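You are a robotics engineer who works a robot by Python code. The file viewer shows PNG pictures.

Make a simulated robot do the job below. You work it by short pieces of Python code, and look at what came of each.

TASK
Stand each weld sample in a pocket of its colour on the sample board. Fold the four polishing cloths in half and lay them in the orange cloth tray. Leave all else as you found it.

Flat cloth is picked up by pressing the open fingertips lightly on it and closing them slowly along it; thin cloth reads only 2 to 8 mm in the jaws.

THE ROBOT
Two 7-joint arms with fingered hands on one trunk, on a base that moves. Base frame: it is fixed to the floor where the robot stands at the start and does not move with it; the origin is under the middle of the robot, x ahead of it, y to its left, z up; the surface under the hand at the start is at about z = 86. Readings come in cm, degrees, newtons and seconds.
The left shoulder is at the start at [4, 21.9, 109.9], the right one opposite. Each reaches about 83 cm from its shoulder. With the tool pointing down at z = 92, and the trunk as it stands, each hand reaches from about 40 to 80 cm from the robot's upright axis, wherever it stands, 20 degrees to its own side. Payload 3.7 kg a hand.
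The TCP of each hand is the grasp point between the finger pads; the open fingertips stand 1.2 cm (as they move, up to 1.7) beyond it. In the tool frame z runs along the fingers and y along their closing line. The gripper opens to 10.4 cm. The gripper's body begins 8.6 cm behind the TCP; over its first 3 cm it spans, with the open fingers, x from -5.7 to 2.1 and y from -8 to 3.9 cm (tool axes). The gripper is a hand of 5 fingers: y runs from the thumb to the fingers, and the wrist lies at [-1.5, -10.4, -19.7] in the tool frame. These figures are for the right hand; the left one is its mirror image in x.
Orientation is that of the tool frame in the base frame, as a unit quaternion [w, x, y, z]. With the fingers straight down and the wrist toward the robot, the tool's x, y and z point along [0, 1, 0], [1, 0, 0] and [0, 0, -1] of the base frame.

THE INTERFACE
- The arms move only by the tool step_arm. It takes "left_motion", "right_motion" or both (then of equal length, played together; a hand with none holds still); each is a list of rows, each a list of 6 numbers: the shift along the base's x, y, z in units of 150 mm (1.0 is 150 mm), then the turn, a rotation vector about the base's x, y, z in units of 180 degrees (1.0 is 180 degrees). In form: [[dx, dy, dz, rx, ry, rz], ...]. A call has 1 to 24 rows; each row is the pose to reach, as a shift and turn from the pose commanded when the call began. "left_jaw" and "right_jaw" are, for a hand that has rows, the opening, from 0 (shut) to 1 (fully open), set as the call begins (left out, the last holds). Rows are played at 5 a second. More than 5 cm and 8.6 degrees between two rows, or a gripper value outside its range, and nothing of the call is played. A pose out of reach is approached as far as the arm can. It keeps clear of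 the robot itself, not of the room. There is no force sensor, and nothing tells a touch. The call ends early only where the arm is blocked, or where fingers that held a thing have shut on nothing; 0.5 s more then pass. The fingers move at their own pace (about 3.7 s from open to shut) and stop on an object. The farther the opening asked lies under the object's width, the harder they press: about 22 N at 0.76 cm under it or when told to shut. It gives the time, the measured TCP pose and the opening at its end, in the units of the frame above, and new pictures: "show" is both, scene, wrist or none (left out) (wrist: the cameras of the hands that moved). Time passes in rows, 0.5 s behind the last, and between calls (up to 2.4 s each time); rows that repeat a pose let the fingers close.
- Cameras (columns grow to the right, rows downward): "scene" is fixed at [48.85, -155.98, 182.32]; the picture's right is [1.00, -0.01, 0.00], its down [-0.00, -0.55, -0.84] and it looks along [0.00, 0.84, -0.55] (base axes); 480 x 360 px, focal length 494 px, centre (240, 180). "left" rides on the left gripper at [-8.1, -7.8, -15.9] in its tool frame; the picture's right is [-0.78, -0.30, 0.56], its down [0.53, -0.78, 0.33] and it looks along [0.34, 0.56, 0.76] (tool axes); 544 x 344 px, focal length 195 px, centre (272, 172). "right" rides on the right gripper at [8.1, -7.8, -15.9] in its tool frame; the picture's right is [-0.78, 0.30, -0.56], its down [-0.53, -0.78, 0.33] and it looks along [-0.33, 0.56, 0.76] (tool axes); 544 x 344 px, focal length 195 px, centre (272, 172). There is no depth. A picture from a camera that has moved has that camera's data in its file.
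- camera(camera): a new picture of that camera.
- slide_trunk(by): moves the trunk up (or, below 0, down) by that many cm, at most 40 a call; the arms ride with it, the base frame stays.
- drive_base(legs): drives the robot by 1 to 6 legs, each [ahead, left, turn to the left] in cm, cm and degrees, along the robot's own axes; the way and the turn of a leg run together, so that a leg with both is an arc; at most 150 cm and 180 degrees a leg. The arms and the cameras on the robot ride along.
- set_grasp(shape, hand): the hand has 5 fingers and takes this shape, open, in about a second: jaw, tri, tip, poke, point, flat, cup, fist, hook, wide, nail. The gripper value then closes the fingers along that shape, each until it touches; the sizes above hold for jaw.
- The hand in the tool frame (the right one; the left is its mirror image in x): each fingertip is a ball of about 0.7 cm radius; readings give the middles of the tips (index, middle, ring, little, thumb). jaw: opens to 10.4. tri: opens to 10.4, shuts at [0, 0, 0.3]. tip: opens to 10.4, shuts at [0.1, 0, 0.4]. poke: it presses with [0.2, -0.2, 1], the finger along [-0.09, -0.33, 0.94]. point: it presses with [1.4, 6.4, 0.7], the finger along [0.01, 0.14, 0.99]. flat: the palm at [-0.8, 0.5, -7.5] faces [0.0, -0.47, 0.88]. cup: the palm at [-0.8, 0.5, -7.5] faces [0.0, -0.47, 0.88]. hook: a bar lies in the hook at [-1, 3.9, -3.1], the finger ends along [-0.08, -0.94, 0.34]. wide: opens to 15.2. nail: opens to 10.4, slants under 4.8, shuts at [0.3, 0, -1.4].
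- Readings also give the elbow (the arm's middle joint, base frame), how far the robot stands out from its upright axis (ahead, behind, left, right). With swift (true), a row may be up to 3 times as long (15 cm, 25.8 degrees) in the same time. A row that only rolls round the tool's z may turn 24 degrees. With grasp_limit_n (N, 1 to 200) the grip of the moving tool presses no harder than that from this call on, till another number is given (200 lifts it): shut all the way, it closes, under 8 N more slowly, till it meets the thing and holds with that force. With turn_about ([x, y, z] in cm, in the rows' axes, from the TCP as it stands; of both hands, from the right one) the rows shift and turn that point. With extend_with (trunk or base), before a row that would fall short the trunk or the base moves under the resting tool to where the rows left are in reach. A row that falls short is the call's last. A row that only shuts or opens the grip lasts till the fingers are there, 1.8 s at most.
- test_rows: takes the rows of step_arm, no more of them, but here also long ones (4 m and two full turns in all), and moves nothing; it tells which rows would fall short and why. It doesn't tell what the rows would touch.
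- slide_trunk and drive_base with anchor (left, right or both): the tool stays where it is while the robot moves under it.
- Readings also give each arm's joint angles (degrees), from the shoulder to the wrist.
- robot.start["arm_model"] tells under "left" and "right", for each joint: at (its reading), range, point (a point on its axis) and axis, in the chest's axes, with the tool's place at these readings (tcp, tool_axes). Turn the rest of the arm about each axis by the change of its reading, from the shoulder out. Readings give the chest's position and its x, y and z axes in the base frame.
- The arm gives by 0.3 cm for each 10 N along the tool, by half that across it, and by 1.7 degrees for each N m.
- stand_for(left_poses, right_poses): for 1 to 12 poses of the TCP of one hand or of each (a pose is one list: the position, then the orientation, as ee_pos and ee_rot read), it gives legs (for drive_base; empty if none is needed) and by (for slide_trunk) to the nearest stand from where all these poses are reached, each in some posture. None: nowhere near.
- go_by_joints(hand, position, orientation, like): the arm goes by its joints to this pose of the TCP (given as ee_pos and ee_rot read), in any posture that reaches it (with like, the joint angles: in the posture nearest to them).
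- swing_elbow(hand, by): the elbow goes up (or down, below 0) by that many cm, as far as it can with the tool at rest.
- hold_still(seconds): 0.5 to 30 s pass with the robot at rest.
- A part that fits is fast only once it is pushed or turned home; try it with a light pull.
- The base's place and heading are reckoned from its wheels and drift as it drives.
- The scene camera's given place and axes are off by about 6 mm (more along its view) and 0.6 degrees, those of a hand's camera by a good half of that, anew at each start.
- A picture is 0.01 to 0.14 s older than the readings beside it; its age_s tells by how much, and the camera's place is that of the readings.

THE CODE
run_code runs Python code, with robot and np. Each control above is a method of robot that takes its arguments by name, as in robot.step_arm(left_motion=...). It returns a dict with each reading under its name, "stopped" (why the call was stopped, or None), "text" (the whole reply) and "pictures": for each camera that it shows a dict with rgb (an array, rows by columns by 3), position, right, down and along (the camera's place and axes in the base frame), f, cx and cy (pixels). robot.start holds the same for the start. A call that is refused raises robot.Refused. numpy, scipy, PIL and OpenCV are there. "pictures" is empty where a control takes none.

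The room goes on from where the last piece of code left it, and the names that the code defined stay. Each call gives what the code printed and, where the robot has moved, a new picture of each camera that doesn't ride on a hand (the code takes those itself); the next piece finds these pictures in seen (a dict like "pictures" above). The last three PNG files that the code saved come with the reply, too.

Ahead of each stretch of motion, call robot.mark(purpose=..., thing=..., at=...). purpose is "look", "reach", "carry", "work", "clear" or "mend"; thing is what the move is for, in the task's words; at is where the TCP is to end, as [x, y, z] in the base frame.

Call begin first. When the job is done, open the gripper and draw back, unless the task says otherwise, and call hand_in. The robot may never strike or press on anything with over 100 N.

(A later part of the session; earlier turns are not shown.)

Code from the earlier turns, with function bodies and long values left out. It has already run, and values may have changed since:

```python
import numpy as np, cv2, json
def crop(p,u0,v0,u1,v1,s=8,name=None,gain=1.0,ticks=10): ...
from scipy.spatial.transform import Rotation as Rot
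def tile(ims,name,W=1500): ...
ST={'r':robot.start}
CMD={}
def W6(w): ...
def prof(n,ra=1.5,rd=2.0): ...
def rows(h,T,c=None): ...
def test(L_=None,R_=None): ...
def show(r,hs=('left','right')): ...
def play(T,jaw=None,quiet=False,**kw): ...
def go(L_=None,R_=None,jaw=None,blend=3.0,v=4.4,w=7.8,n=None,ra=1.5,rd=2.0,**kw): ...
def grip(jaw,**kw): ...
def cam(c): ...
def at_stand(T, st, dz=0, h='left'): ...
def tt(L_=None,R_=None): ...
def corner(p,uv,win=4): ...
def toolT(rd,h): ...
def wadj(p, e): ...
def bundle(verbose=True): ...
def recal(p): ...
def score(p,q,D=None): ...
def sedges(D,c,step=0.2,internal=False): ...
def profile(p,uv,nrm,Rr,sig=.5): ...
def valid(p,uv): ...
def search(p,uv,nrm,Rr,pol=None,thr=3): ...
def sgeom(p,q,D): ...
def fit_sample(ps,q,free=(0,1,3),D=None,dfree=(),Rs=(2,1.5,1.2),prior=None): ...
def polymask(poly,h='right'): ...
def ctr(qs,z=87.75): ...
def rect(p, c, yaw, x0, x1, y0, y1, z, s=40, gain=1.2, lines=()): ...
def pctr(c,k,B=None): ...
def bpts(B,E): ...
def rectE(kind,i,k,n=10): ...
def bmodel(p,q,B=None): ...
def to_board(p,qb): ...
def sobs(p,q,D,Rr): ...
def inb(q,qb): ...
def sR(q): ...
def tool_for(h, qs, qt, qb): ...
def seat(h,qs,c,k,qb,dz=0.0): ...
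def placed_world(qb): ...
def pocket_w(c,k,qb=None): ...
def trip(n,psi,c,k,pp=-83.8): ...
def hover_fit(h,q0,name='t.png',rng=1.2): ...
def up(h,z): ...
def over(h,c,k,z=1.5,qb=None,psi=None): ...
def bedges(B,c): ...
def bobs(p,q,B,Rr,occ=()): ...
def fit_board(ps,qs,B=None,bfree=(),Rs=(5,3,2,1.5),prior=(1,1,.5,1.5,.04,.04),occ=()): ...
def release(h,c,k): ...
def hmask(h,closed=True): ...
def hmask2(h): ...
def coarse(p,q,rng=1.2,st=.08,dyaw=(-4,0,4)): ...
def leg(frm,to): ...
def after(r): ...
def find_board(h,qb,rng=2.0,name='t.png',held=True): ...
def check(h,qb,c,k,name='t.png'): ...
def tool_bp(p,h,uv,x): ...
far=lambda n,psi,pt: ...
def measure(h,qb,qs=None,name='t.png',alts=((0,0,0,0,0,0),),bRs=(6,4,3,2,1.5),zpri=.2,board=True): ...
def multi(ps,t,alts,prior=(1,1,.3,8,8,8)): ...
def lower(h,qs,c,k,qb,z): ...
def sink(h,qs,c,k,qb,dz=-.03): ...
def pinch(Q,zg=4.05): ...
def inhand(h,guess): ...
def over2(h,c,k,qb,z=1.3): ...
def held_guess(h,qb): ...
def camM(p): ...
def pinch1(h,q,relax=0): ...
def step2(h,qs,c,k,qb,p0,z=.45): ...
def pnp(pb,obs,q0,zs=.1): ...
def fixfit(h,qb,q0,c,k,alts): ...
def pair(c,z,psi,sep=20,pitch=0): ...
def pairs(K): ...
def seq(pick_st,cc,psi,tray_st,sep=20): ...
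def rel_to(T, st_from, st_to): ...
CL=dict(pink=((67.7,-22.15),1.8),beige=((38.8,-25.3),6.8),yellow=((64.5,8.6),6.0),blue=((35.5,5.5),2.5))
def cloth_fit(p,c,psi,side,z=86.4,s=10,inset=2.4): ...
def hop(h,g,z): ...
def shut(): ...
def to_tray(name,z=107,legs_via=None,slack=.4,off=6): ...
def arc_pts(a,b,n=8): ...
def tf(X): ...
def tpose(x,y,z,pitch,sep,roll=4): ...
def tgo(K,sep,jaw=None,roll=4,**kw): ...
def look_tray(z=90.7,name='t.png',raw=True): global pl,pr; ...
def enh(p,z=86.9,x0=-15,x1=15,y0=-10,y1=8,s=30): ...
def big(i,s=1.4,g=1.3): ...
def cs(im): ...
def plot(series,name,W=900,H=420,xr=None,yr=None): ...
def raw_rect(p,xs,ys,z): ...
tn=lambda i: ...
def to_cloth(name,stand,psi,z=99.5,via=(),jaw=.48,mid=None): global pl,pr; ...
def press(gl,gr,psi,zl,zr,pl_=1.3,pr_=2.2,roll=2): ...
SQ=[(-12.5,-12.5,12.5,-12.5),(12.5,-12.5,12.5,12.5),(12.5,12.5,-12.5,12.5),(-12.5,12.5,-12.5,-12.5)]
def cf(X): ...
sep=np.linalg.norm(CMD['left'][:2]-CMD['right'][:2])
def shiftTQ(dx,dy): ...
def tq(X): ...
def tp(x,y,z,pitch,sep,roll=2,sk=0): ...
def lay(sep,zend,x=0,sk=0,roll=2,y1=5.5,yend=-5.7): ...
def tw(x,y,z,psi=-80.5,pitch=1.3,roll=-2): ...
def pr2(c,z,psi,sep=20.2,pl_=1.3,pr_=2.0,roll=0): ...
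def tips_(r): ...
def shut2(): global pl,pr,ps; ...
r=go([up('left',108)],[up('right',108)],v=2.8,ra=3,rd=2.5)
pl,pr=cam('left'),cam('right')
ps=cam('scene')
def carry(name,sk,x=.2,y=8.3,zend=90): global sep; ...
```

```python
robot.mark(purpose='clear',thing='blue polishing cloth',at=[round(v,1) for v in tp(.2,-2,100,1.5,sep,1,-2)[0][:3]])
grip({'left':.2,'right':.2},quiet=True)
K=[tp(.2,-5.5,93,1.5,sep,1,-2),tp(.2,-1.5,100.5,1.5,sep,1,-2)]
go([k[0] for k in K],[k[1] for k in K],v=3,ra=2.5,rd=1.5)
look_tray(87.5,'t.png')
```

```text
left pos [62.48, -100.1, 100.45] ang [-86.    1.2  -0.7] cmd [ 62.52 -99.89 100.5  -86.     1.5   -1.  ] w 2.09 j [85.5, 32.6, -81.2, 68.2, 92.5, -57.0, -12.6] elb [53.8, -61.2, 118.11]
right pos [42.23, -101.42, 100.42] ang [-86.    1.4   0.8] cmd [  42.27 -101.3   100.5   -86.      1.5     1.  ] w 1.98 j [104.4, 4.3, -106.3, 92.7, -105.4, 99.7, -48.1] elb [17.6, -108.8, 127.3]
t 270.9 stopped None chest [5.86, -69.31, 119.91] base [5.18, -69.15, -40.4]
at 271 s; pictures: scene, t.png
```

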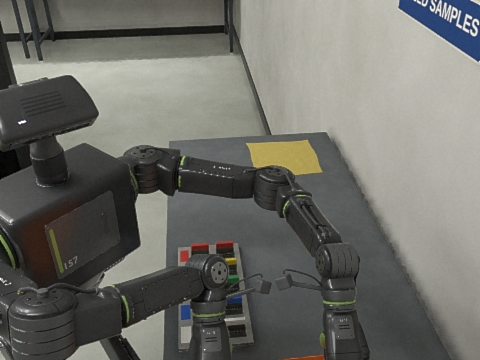

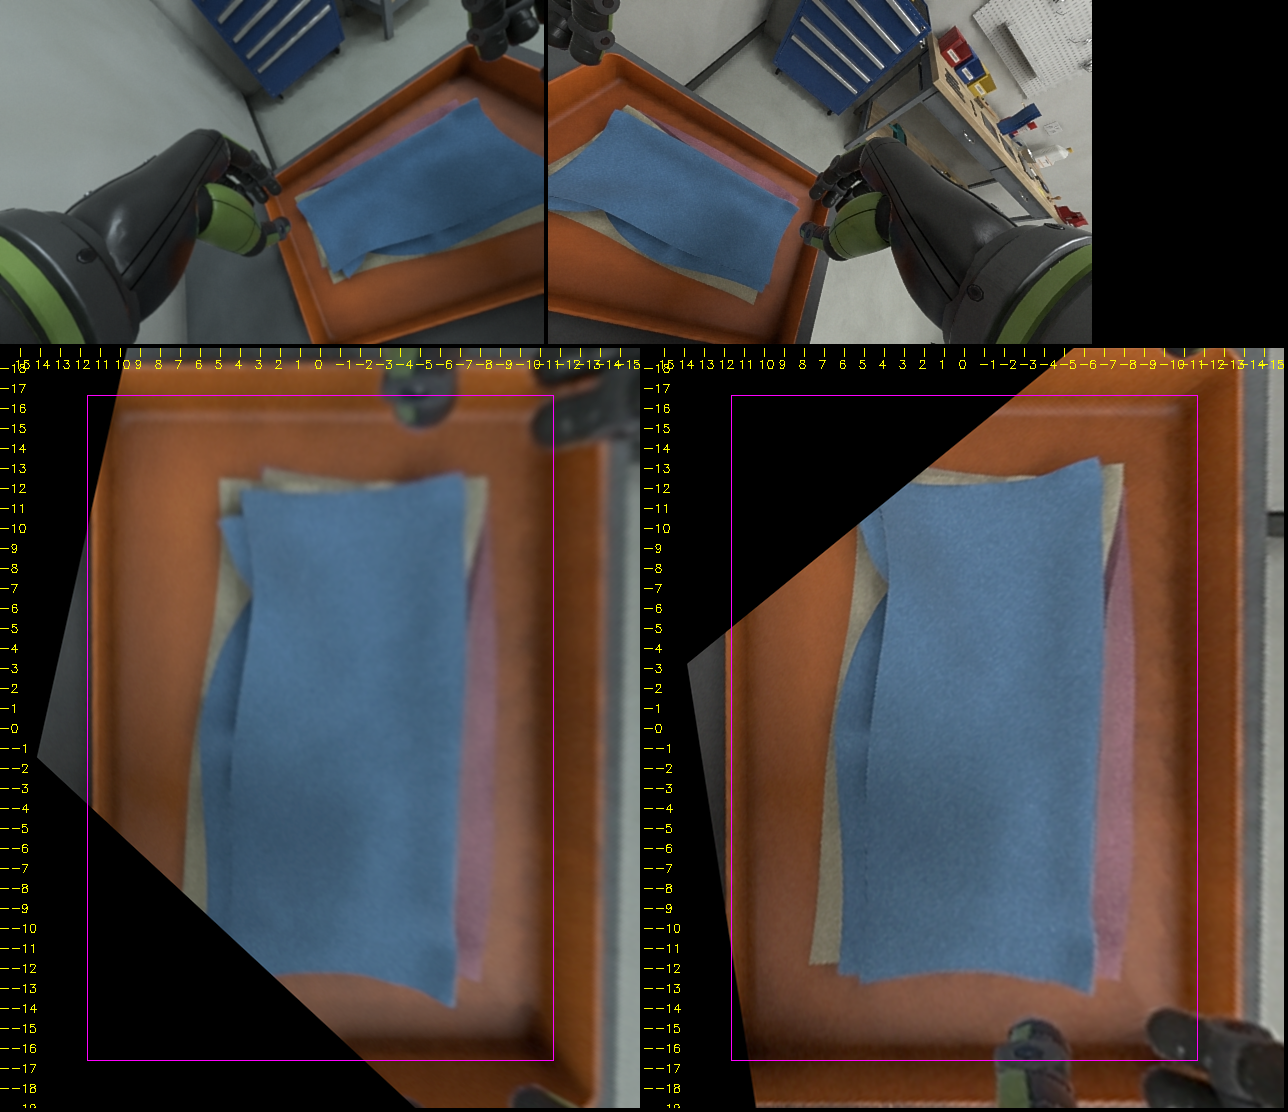

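```python
b0=ST['r']['robot x, y, heading']
c,yaw=CL['yellow']; c=(c[0]-.7,c[1]-.9); CL['yellow']=(c,yaw); psi=yaw; SB=(-.5,-5.0,6)
K=[pr2(c,99.5,psi),pr2(c,87,psi),pr2(c,100,psi),pr2(c,108,psi)]
print(tt(at_stand([k[0] for k in K],SB),at_stand([k[1] for k in K],SB)))
A=arc_pts(b0,SB,10); print(np.c_[A,np.hypot(A[:,0]-23,A[:,1]-19).round(1)])
def pair_move(ce,ze,pse,pl_,pr_,roll=0,sepe=None,vmax=3.0,wmax=5.5):
    cl,cr=CMD['left'],CMD['right']; s0=np.linalg.norm(cl[:2]-cr[:2]); c0=(cl[:2]+cr[:2])/2; p0=np.degrees(np.arctan2(*(cl[:2]-cr[:2])[::-1]))-90
    sepe=sepe or s0; n=int(max(abs(pse-p0)/wmax,np.linalg.norm(np.array(ce)-c0)/vmax,abs(ze-cl[2])/2.5))+3; T={'left':[],'right':[]}
    for t in prof(n,2.5,2.5)[0]:
        l,r_=pair(c0+(np.array(ce)-c0)*t,0,p0+(pse-p0)*t,s0+(sepe-s0)*t)
        for h,q,c_,pe,ro in(('left',l,cl,pl_,-roll),('right',r_,cr,pr_,roll)):
            T[h].append([q[0],q[1],c_[2]+(ze-c_[2])*t,c_[3]+(pse-c_[3])*t,c_[4]+(pe-c_[4])*t,c_[5]+(ro-c_[5])*t])
    return {h:np.array(v) for h,v in T.items()}
e=rel_to([[*c,99.5,psi]],b0,SB)[0]; T=pair_move(e[:2],99.5,e[3],1.3,2.0,0,20.2); print(np.round(e,1),len(T['left']),tt(T['left'],T['right']))
```

```text
every row is in reach
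[[  5.2 -69.2 -40.4  23.7  90. ]
 [  7.2 -62.1 -35.2  21.   82.6]
 [  8.5 -54.8 -30.1  18.9  75.2]
 [  9.2 -47.5 -24.9  17.4  67.9]
 [  9.2 -40.2 -19.8  16.6  60.8]
 [  8.5 -32.8 -14.6  16.5  53.8]
 [  7.2 -25.6  -9.5  17.   47.3]
 [  5.3 -18.5  -4.3  18.2  41.5]
 [  2.7 -11.6   0.8  20.1  36.7]
 [ -0.5  -5.    6.   22.5  33.6]]
[  58.7 -107.    99.5  -40.4    0.     0. ] 11 every row is in reach
at 271 s; pictures: scene
```

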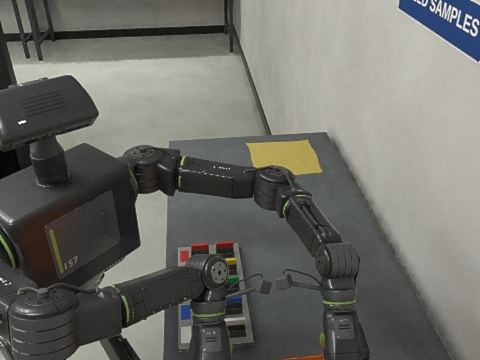

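```python
to_cloth('yellow',SB,psi,mid=T)
gl=cloth_fit(pl,c,psi,1);gr=cloth_fit(pr,c,psi,-1);print(np.linalg.norm(gl-gr))
```

```text
left pos [63.44, 15.67, 99.49] ang [ 4.2  1.3 -0. ] cmd [63.44 15.67 99.49  4.21  1.29 -0.05] w 4.9 j [89.1, 31.4, -90.4, 77.4, 59.5, -63.4, 53.2] elb [28.81, 34.09, 119.82]
right pos [64.98, -4.47, 99.5] ang [4.5 1.7 0. ] cmd [64.98 -4.47 99.5   4.46  1.7   0.01] w 4.9 j [99.1, 14.6, -108.1, 70.5, -112.3, 58.2, -112.9] elb [36.69, -30.3, 124.6]
t 277.6 stopped None chest [0.1, -4.87, 120.23] base [-0.2, -4.96, 4.5]
[-44.0, 3.2] [72.0, 31.0, 44.0, 36.0]
side 1 edge 13.05 far/near [[11.85, nan], [nan, -11.65], [12.65, -12.25]] len [ nan  nan 24.9] grip [62.84 18.31]
side -1 edge -14.45 far/near [[11.65, -10.65], [11.75, nan], [11.75, nan]] len [22.3  nan  nan] grip [65.59 -4.23]
22.703236431056347
at 278 s; pictures: scene, t.png
```

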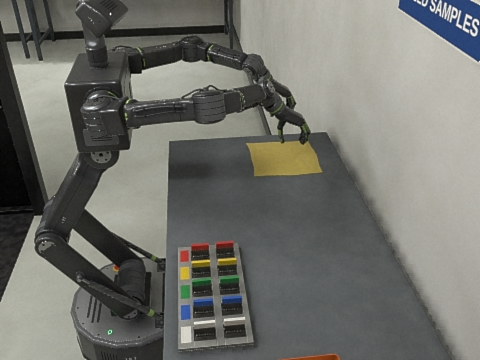

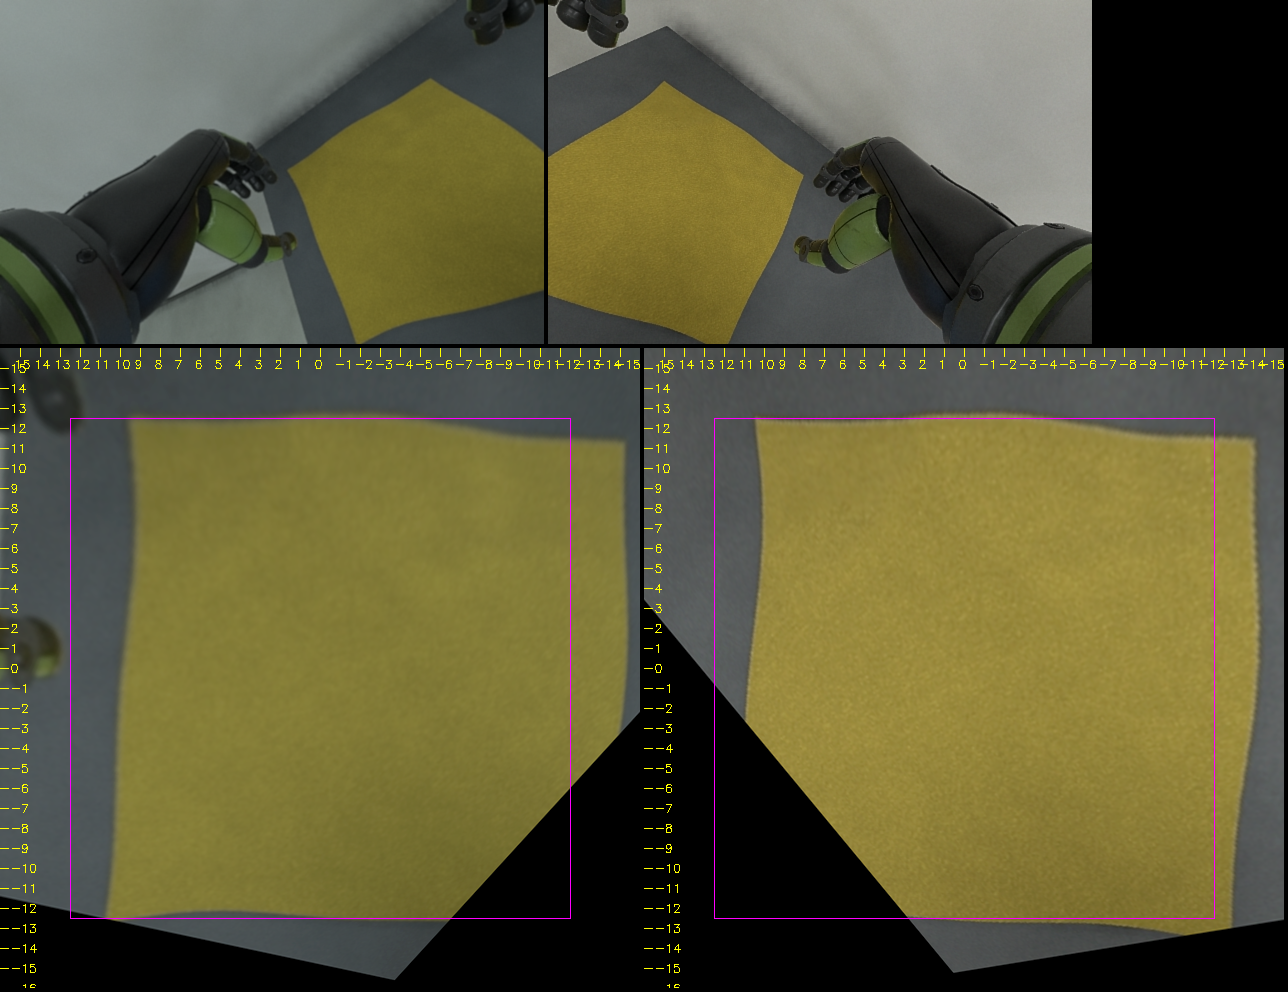

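```python
c=tuple(np.array(c)+Rot.from_euler('z',psi,degrees=True).apply([-.45,-2.2,0])[:2]); psi=3.4
gl=cloth_fit(pl,c,psi,1);gr=cloth_fit(pr,c,psi,-1);print(np.linalg.norm(gl-gr),cf([*gl,0]),cf([*gr,0]))
tile([rect(p,c,psi,-16,16,-16,16,86.4,20,lines=SQ) for p in(pl,pr)],'t.png',W=1300)
```

```text
side 1 edge 12.15 far/near [[12.55, -12.25], [12.55, -12.35], [12.55, -12.15]] len [24.8 24.9 24.7] grip [63.15 15.21]
side -1 edge -12.45 far/near [[12.65, nan], [12.65, nan], [12.55, -12.15]] len [ nan  nan 24.7] grip [64.41 -4.55]
19.80017536398212 [0.15 9.75 0.  ] [  0.23 -10.05   0.  ]
at 278 s; pictures: t.png
```

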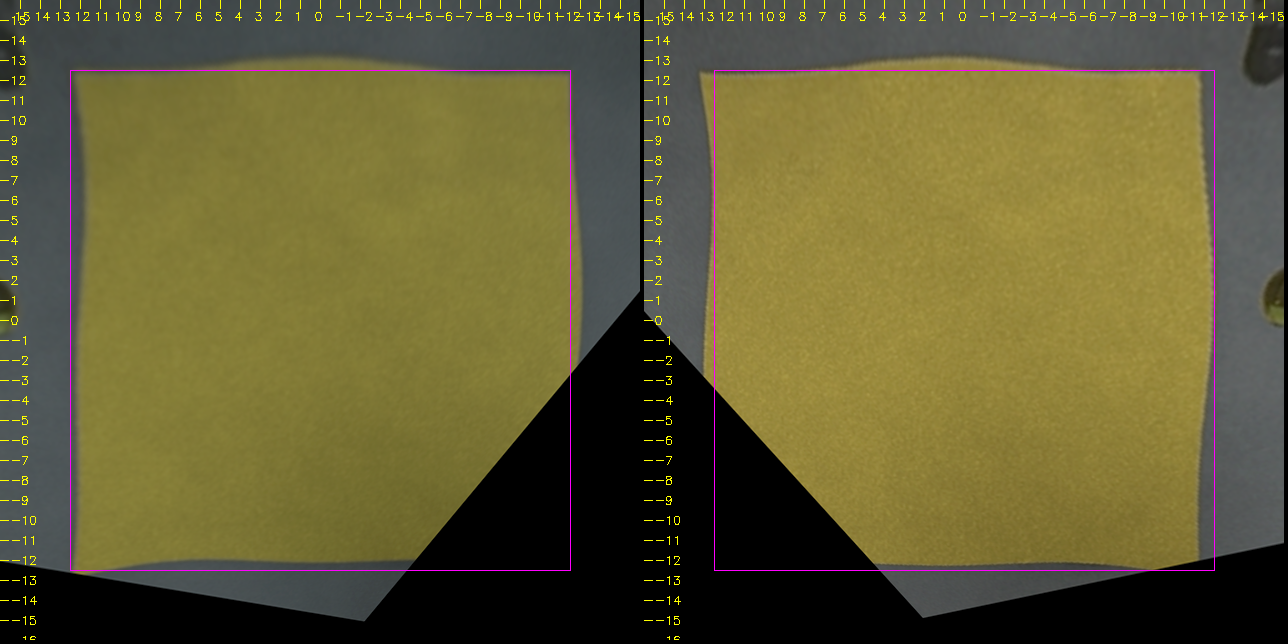

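```python
fw=np.array([np.cos(np.radians(psi)),np.sin(np.radians(psi))])
r=press(gl-.05*fw,gr+.1*fw,psi,86.88,87.13,1.3,2.0,0)
pl,pr=cam('left'),cam('right'); tips_(r)
tile([rect(q,c,psi,-14,15,-16,16,86.4,22) for q in (pl,pr)],'t.png',W=1500)
```

```text
left pos [63.13, 15.09, 87.12] ang [ 3.6  1.1 -0.1] cmd [63.1  15.2  86.88  3.4   1.3   0.  ] w 4.93 j [77.3, 28.5, -94.3, 71.8, 49.6, -52.0, 58.6] elb [28.89, 32.7, 113.78]
right pos [64.5, -4.6, 87.45] ang [3.6 1.9 0. ] cmd [64.51 -4.55 87.13  3.4   2.    0.  ] w 4.97 j [87.3, 11.6, -113.2, 65.6, -123.8, 50.0, -103.7] elb [36.98, -28.72, 117.99]
t 279.8 stopped None chest [-0.01, -4.96, 120.27] base [-0.2, -4.96, 4.5]
left dz 0.24 [[-0.61, 3.26, 0.36], [1.13, 3.21, 0.32], [2.76, 3.18, -0.02], [4.24, 3.36, -1.17], [0.06, -3.24, 0.3]]
right dz 0.32 [[0.54, 3.11, 0.45], [-1.04, 3.2, 0.43], [-2.71, 3.15, 0.11], [-4.2, 3.41, -1.21], [-0.14, -3.29, 0.31]]
left [[3.39, 9.04, 86.82], [3.33, 10.78, 86.86], [-3.11, 9.68, 86.76]]
right [[3.44, -9.55, 87.1], [3.54, -11.13, 87.12], [-2.96, -10.26, 87.03]]
at 280 s; pictures: scene, t.png
```

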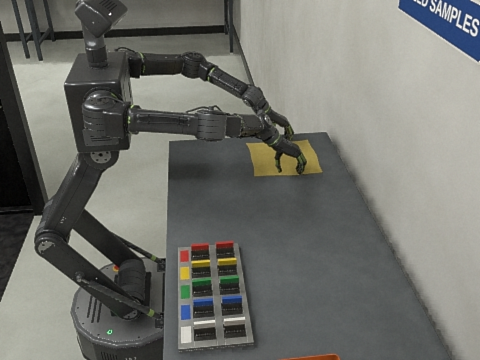

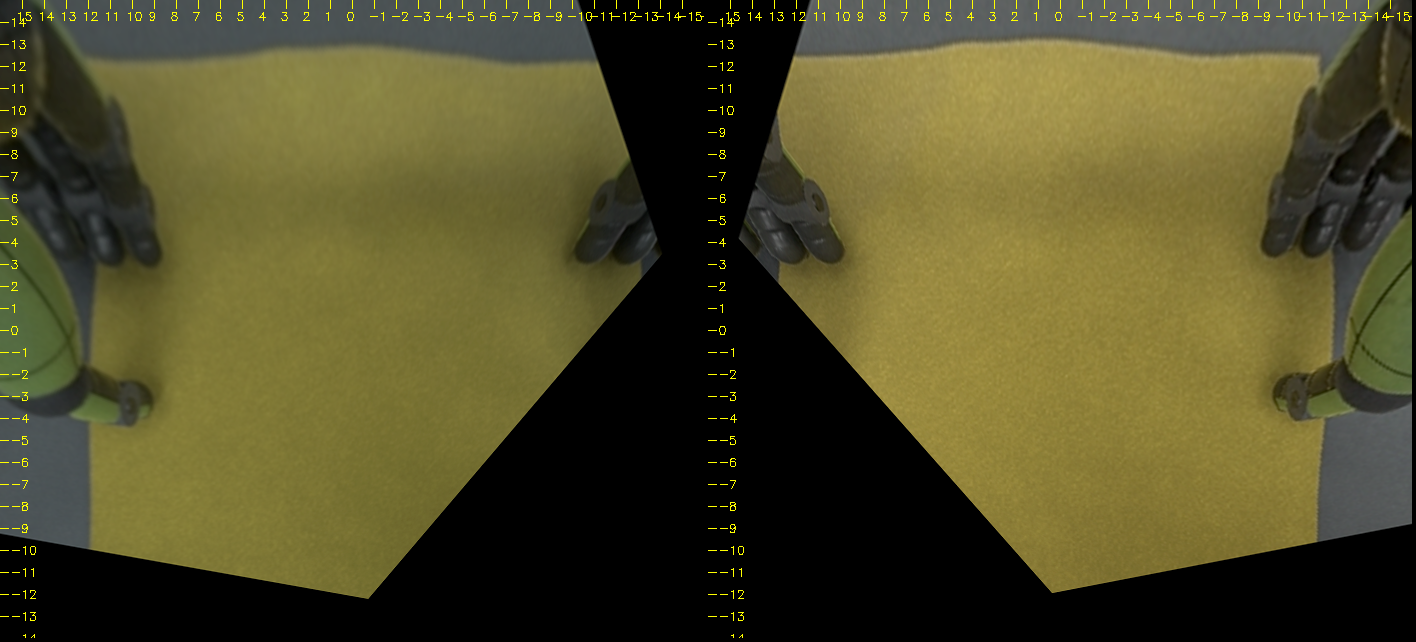

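```python
shut2()
```

```text
left dz 0.12 0.25 [[-0.6, 0.06, 0.27], [1.07, 0.3, 0.27], [2.82, 0.01, -0.03], [4.19, 0.18, -1.23], [0.09, -1.2, 0.15]]
right dz 0.05 0.0 [[0.57, -0.27, 0.23], [-1.12, -0.52, 0.05], [-2.68, -0.07, -0.03], [-4.27, 0.23, -1.14], [-0.13, -0.91, -0.03]]
left [[0.16, 8.98, 86.73], [0.4, 10.65, 86.73], [-1.1, 9.66, 86.83]]
right [[0.04, -9.55, 86.94], [-0.21, -11.24, 87.11], [-0.6, -10.25, 87.18]]
at 283 s; pictures: scene, t.png, u.png
```

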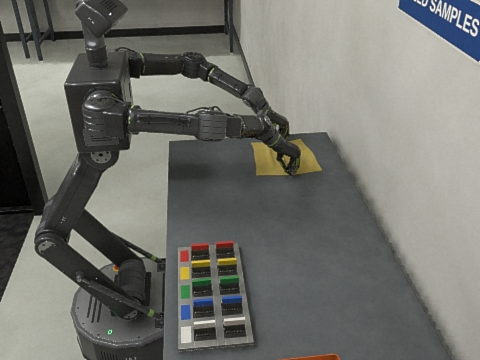

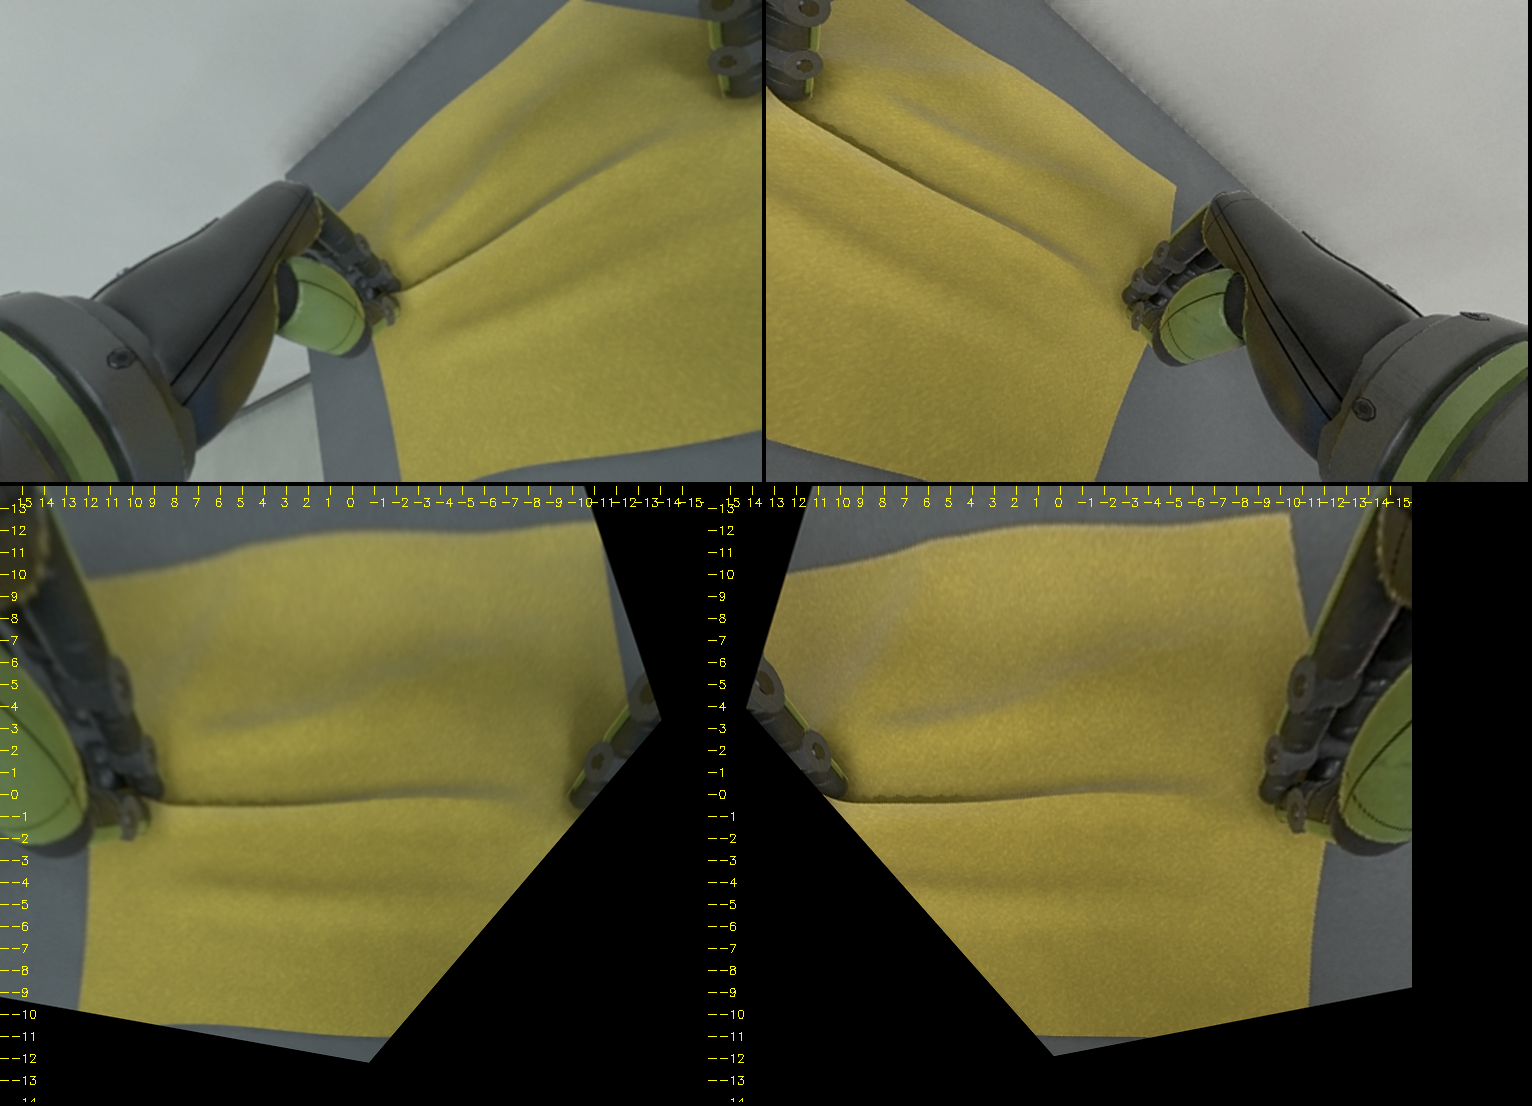

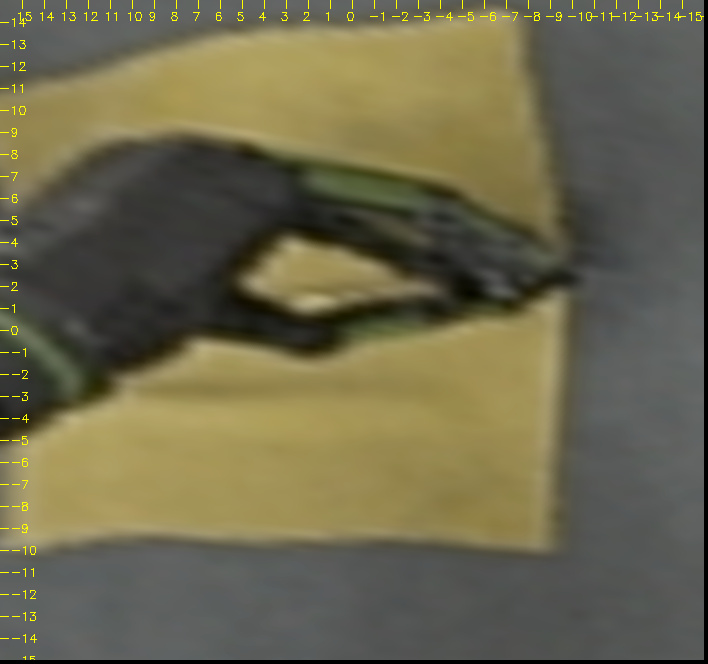

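```python
def cw(x,y): return np.array(c)+Rot.from_euler('z',psi,degrees=True).apply([x,y,0])[:2]
g=cw(.75,-9.65); robot.mark(purpose='mend',thing='yellow polishing cloth (right pinch missed)',at=[round(g[0],1),round(g[1],1),87.0])
c0=CMD['right'].copy(); t=np.array([g[0],g[1],88.3,psi,1.35,0]); Lc=CMD['left'].copy(); L1=Lc.copy(); L1[5]=-2; L1[2]=87.1
play({'right':np.array([c0+[0,0,.7,0,0,0],c0+[0,0,1.1,0,0,0]]),'left':np.array([(Lc+L1)/2,L1])},quiet=True)
c1=CMD['right'].copy()
Tr=[c1+(t-c1)*u for u in np.linspace(0,1,9)[1:]]+[t-[0,0,d,0,0,0] for d in(.4,.8,1.1,1.28)]
r=play({'right':np.array(Tr)},{'right':.48}); print('dz',r['right_ee_pos'][2]-CMD['right'][2],r['right_fingertips']); tips_(r)
pl,pr=cam('left'),cam('right')
tile([rect(q,c,psi,-14,15,-16,16,86.4,22) for q in (pl,pr)],'t.png',W=1500)
```

```text
right pos [65.0, -4.22, 87.39] ang [3.2 1.3 0.1] cmd [64.9  -4.12 87.02  3.4   1.35  0.  ] w 5.08 j [86.8, 10.2, -112.7, 62.8, -122.1, 50.0, -105.5] elb [37.11, -27.9, 117.79]
t 286.5 stopped None chest [0.01, -4.92, 120.27] base [-0.2, -4.96, 4.5]
dz 0.37000000000000455 [[0.63, 3.17, 0.41], [-1.02, 3.19, 0.44], [-2.76, 3.25, 0.06], [-4.23, 3.43, -1.17], [-0.1, -3.34, 0.3]]
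left [[0.31, 9.05, 86.83], [0.23, 10.68, 86.91], [-0.91, 9.76, 87.08]]
right [[4.02, -9.13, 87.05], [4.04, -10.78, 87.02], [-2.49, -9.84, 87.01]]
at 286 s; pictures: scene, t.png
```

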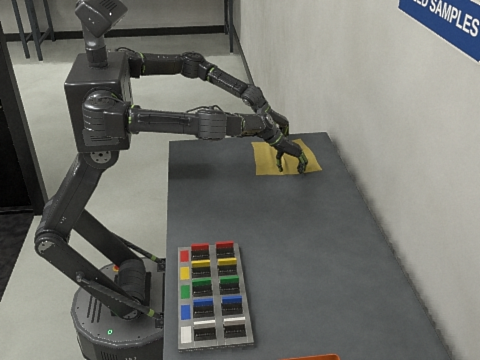

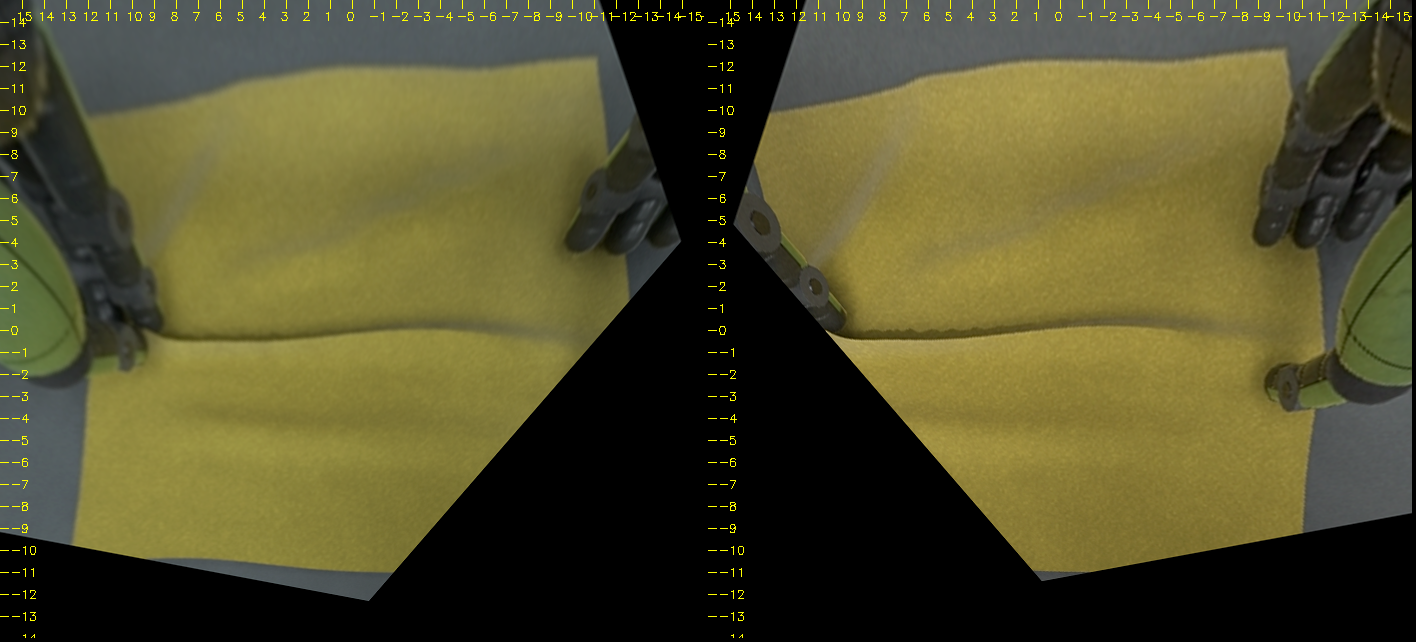

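```python
try: r=play({'right':np.array([CMD['right']]*2)},{'right':0},quiet=True)
except RuntimeError: r=ST['r']
for h in('left','right'): print(h,'dz',round(r[h+'_ee_pos'][2]-CMD[h][2],2),r[h+'_width'],r[h+'_fingertips'])
tips_(r); pl,pr=cam('left'),cam('right'); ps=cam('scene')
tile([big(-3),big(-2)]+[rect(q,c,psi,-14,14,-16,16,86.4,22) for q in (pl,pr)],'t.png',W=1540)
tile([rect(ps,c,psi,-15,16,-16,18,86.4,22)],'u.png')
```

```text
left dz 0.06 0.0 [[-0.59, 0.16, 0.35], [1.03, 0.09, 0.22], [2.82, 0.01, -0.03], [4.19, 0.18, -1.23], [0.11, -1.05, 0.05]]
right dz 0.27 0.04 [[0.56, -0.09, 0.39], [-1.0, -0.03, 0.28], [-2.87, 0.01, 0.1], [-4.26, 0.11, -1.19], [-0.02, -1.41, 0.27]]
left [[0.28, 9.02, 86.83], [0.2, 10.65, 86.91], [-0.94, 9.73, 87.08]]
right [[0.68, -9.12, 86.9], [0.73, -10.68, 87.01], [-0.65, -9.69, 86.99]]
at 290 s; pictures: scene, t.png, u.png
```

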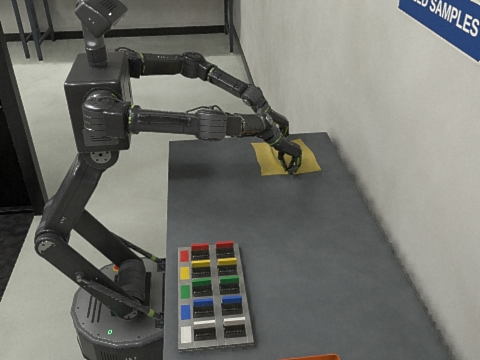

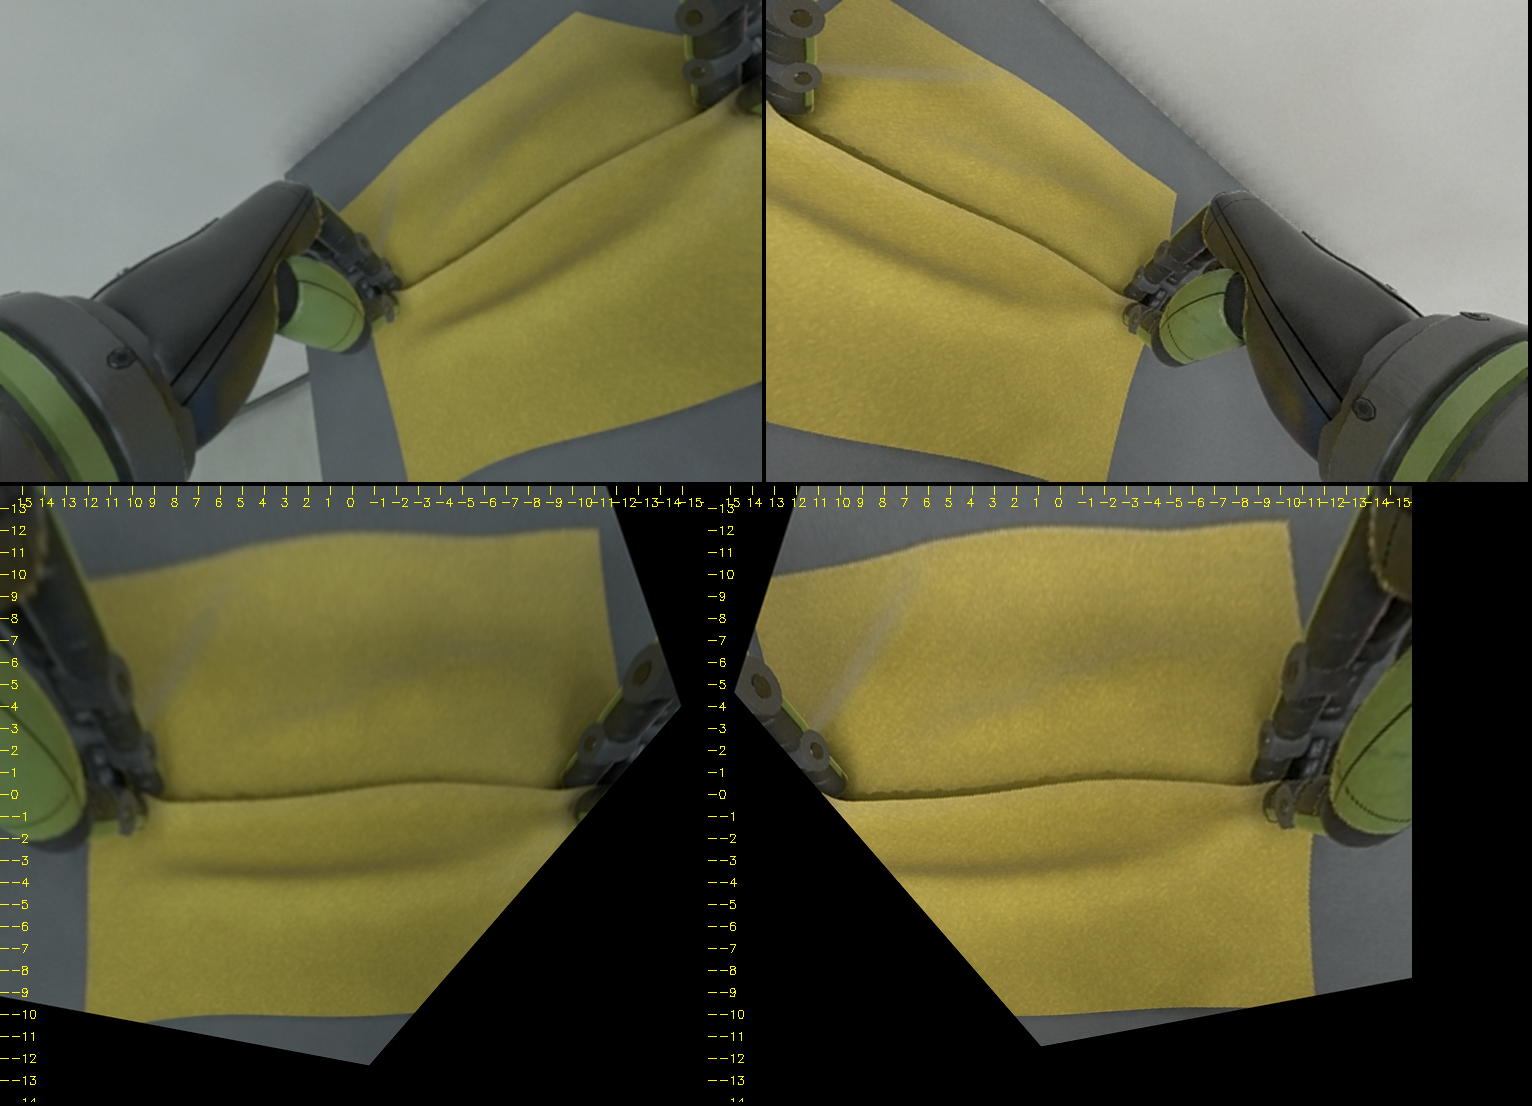

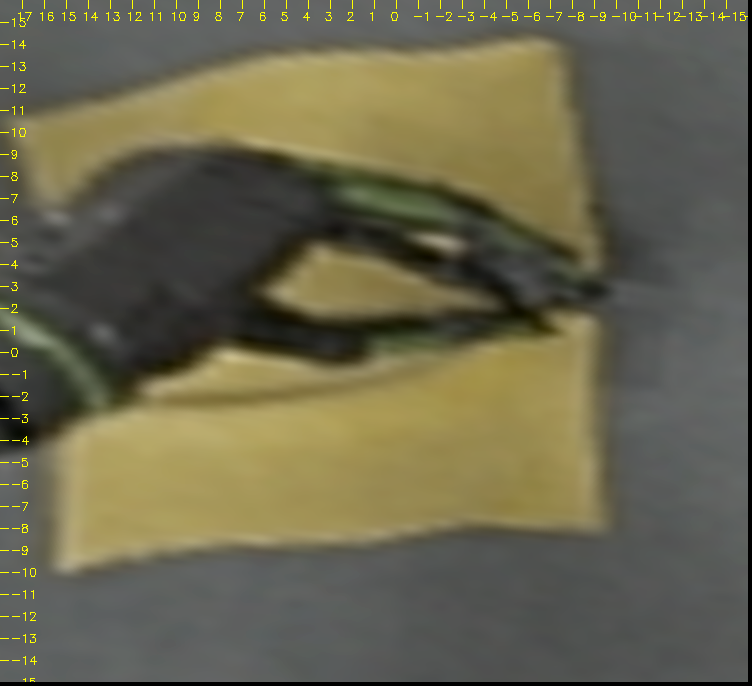

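```python
b0=ST['r']['robot x, y, heading']
cl,cr=CMD['left'].copy(),CMD['right'].copy(); s0=np.linalg.norm(cl[:2]-cr[:2]); c0=(cl[:2]+cr[:2])/2; p0=np.degrees(np.arctan2(*(cl[:2]-cr[:2])[::-1]))-90
ce=np.array(b0[:2])+Rot.from_euler('z',b0[2],degrees=True).apply([50,11,0])[:2]; pse=b0[2]-44
uz=np.r_[prof(11,3,3)[0],np.ones(8)]; ur=np.r_[np.zeros(6),prof(13,3,3)[0]]; T={'left':[],'right':[]}
for a,t in zip(uz,ur):
    l,r_=pair(c0+(ce-c0)*t,0,p0+(pse-p0)*t,s0+.5*t)
    for h,q,c_,ro in(('left',l,cl,-2),('right',r_,cr,2)):
        T[h].append([q[0],q[1],c_[2]+(108-c_[2])*a,c_[3]+(pse-c_[3])*t,c_[4],c_[5]+(ro-c_[5])*a])
T={h:np.array(v) for h,v in T.items()}; print(s0,p0,T['left'][:,[0,1,2,3]].round(1).tolist()); s=tt(T['left'],T['right']);print(s);assert 'every' in s
robot.mark(purpose='work',thing='yellow polishing cloth (fold in half)',at=[round(v,1) for v in T['left'][-1][:3]])
r=play(T); print(r['left_fingertips'],r['right_fingertips'])
pl,pr=cam('left'),cam('right'); ps=cam('scene')
tile([big(-3),big(-2),crop(ps,170,70,320,180,7,gain=1.2)],'t.png',W=1540)
```

```text
19.41088612093739 5.318986085952773 [[63.1, 15.2, 87.5, 3.4], [63.1, 15.2, 88.8, 3.4], [63.1, 15.2, 91.0, 3.4], [63.1, 15.2, 93.6, 3.4], [63.1, 15.2, 96.2, 3.4], [63.1, 15.2, 98.9, 3.4], [63.0, 15.3, 101.5, 2.7], [62.6, 15.5, 104.1, 0.5], [62.0, 15.9, 106.3, -3.0], [61.2, 16.4, 107.6, -7.3], [60.4, 16.7, 108.0, -11.6], [59.7, 17.0, 108.0, -15.9], [58.9, 17.2, 108.0, -20.2], [58.1, 17.4, 108.0, -24.5], [57.3, 17.5, 108.0, -28.8], [56.4, 17.6, 108.0, -33.1], [55.7, 17.6, 108.0, -36.6], [55.3, 17.6, 108.0, -38.8], [55.1, 17.6, 108.0, -39.5]]
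every row is in reach
left pos [55.17, 17.54, 107.94] ang [-39.3   1.5  -2.1] cmd [ 55.12  17.61 108.   -39.5    1.3   -2.  ] w 0.0 j [91.2, 47.1, -78.4, 86.6, 94.6, -64.1, -4.1] elb [23.2, 40.81, 121.2]
right pos [42.48, 2.15, 107.97] ang [-39.2   1.4   2. ] cmd [ 42.45   2.25 108.   -39.5    1.35   2.  ] w 0.0 j [116.0, -1.7, -101.8, 96.3, -92.7, 102.8, -43.2] elb [33.7, -21.41, 133.91]
t 293.9 stopped None chest [0.04, -4.83, 120.3] base [-0.2, -4.96, 4.5]
[[-0.59, 0.16, 0.35], [1.03, 0.09, 0.22], [2.82, 0.01, -0.03], [4.19, 0.18, -1.23], [0.11, -1.05, 0.05]] [[0.6, -0.03, 0.28], [-1.02, 0.04, 0.42], [-2.87, 0.01, 0.1], [-4.19, 0.06, -1.23], [-0.04, -1.27, 0.26]]
at 294 s; pictures: scene, t.png
```

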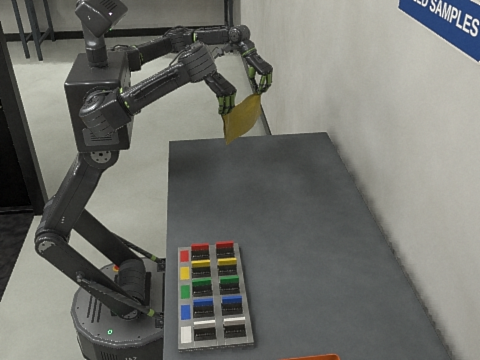

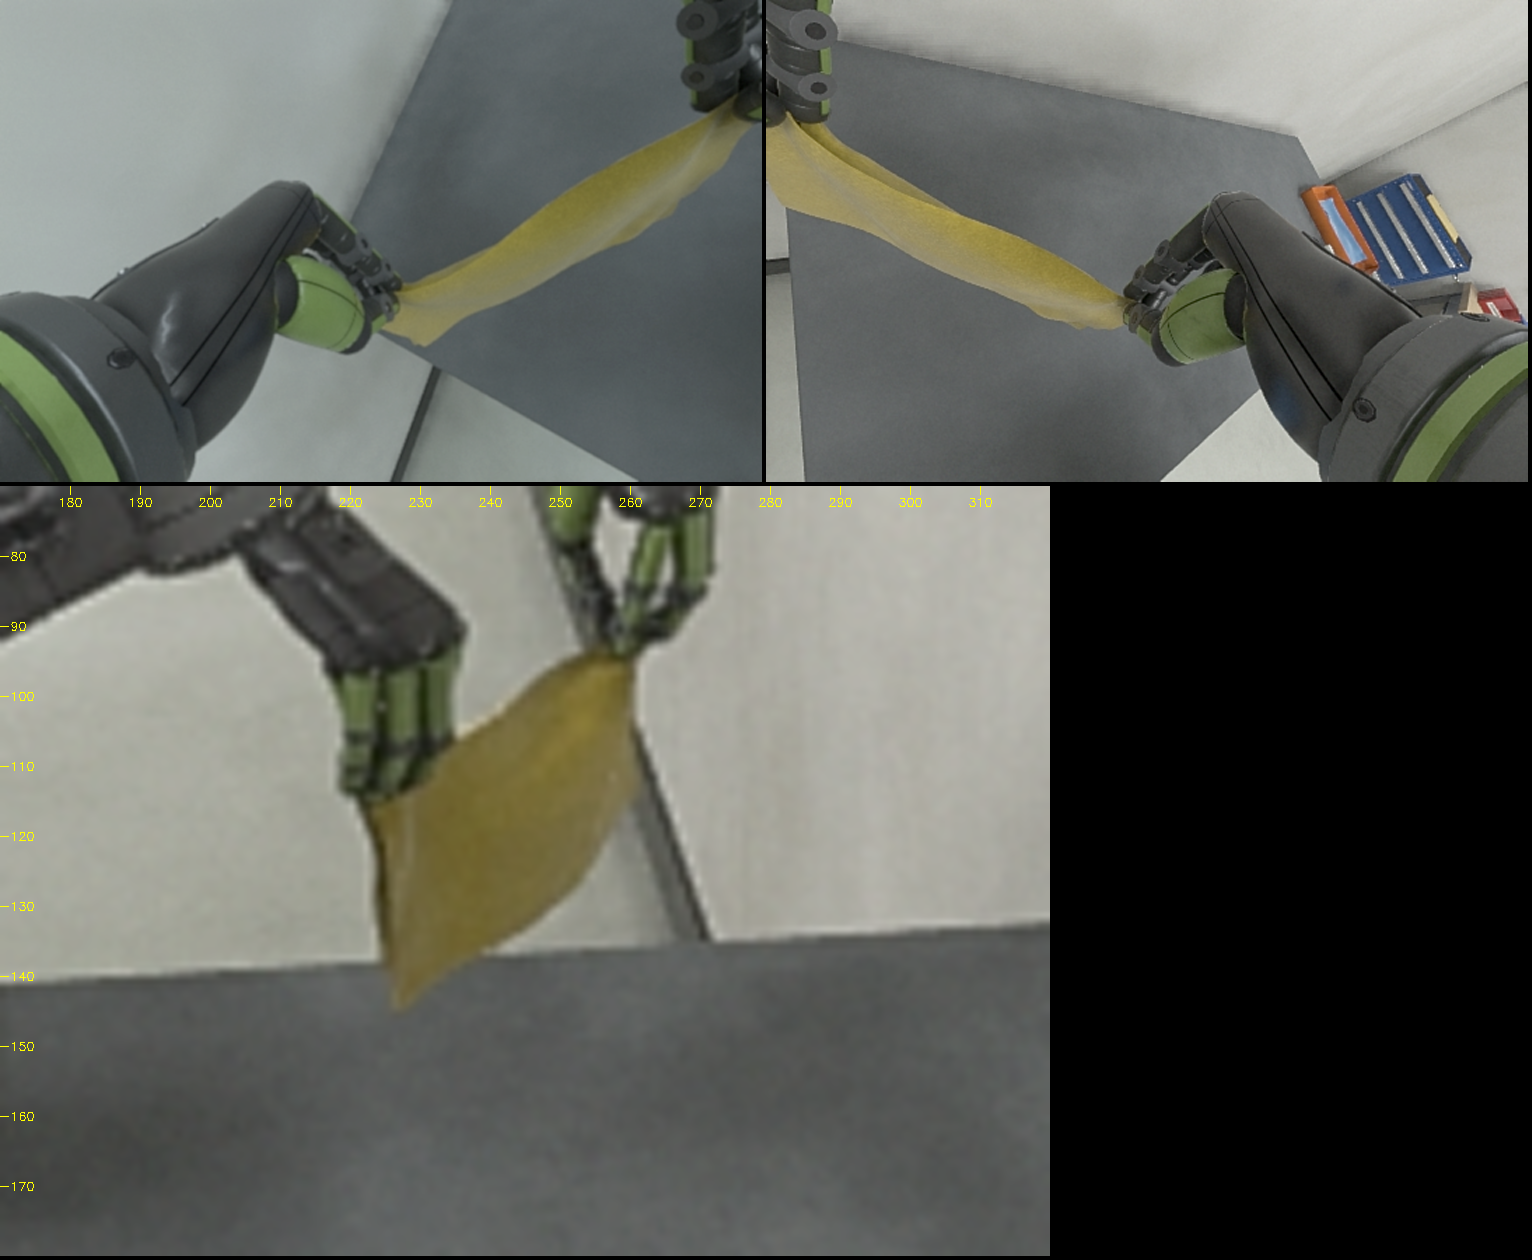

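```python
carry('yellow',-1,x=.2,y=7.5,zend=91)
```

```text
[  6.5 -67.1 -41. ] 19.910886120937388 every row is in reach
left pos [61.03, -91.35, 107.99] ang [-84.8   1.3  -2. ] cmd [ 61.03 -91.35 107.99 -84.82   1.29  -2.01] w 0.0 j [91.2, 47.1, -78.3, 86.5, 94.8, -64.4, -4.5] elb [55.09, -52.29, 121.31]
right pos [41.2, -93.19, 107.98] ang [-84.8   1.5   1.9] cmd [ 41.2  -93.19 107.98 -84.75   1.46   1.88] w 0.0 j [115.9, -1.8, -101.8, 96.0, -92.5, 103.0, -43.1] elb [18.31, -103.5, 133.8]
t 299.2 stopped None chest [6.35, -67.98, 120.29] base [6.12, -67.79, -40.8]
[-44.0, 3.1] [63.0, 31.0, 51.0, 27.0]
[[-0.74, 0.19, 0.31], [1.08, 0.29, 0.27], [2.82, 0.01, -0.03], [4.19, 0.18, -1.23], [0.15, -0.83, 0.2]] [[0.6, -0.03, 0.28], [-1.02, 0.04, 0.42], [-2.87, 0.01, 0.1], [-4.19, 0.06, -1.23], [-0.04, -1.27, 0.26]]
[  9.8   6.8 108. ] [-10.2   7.  108. ]
at 299 s; pictures: scene, t.png
```

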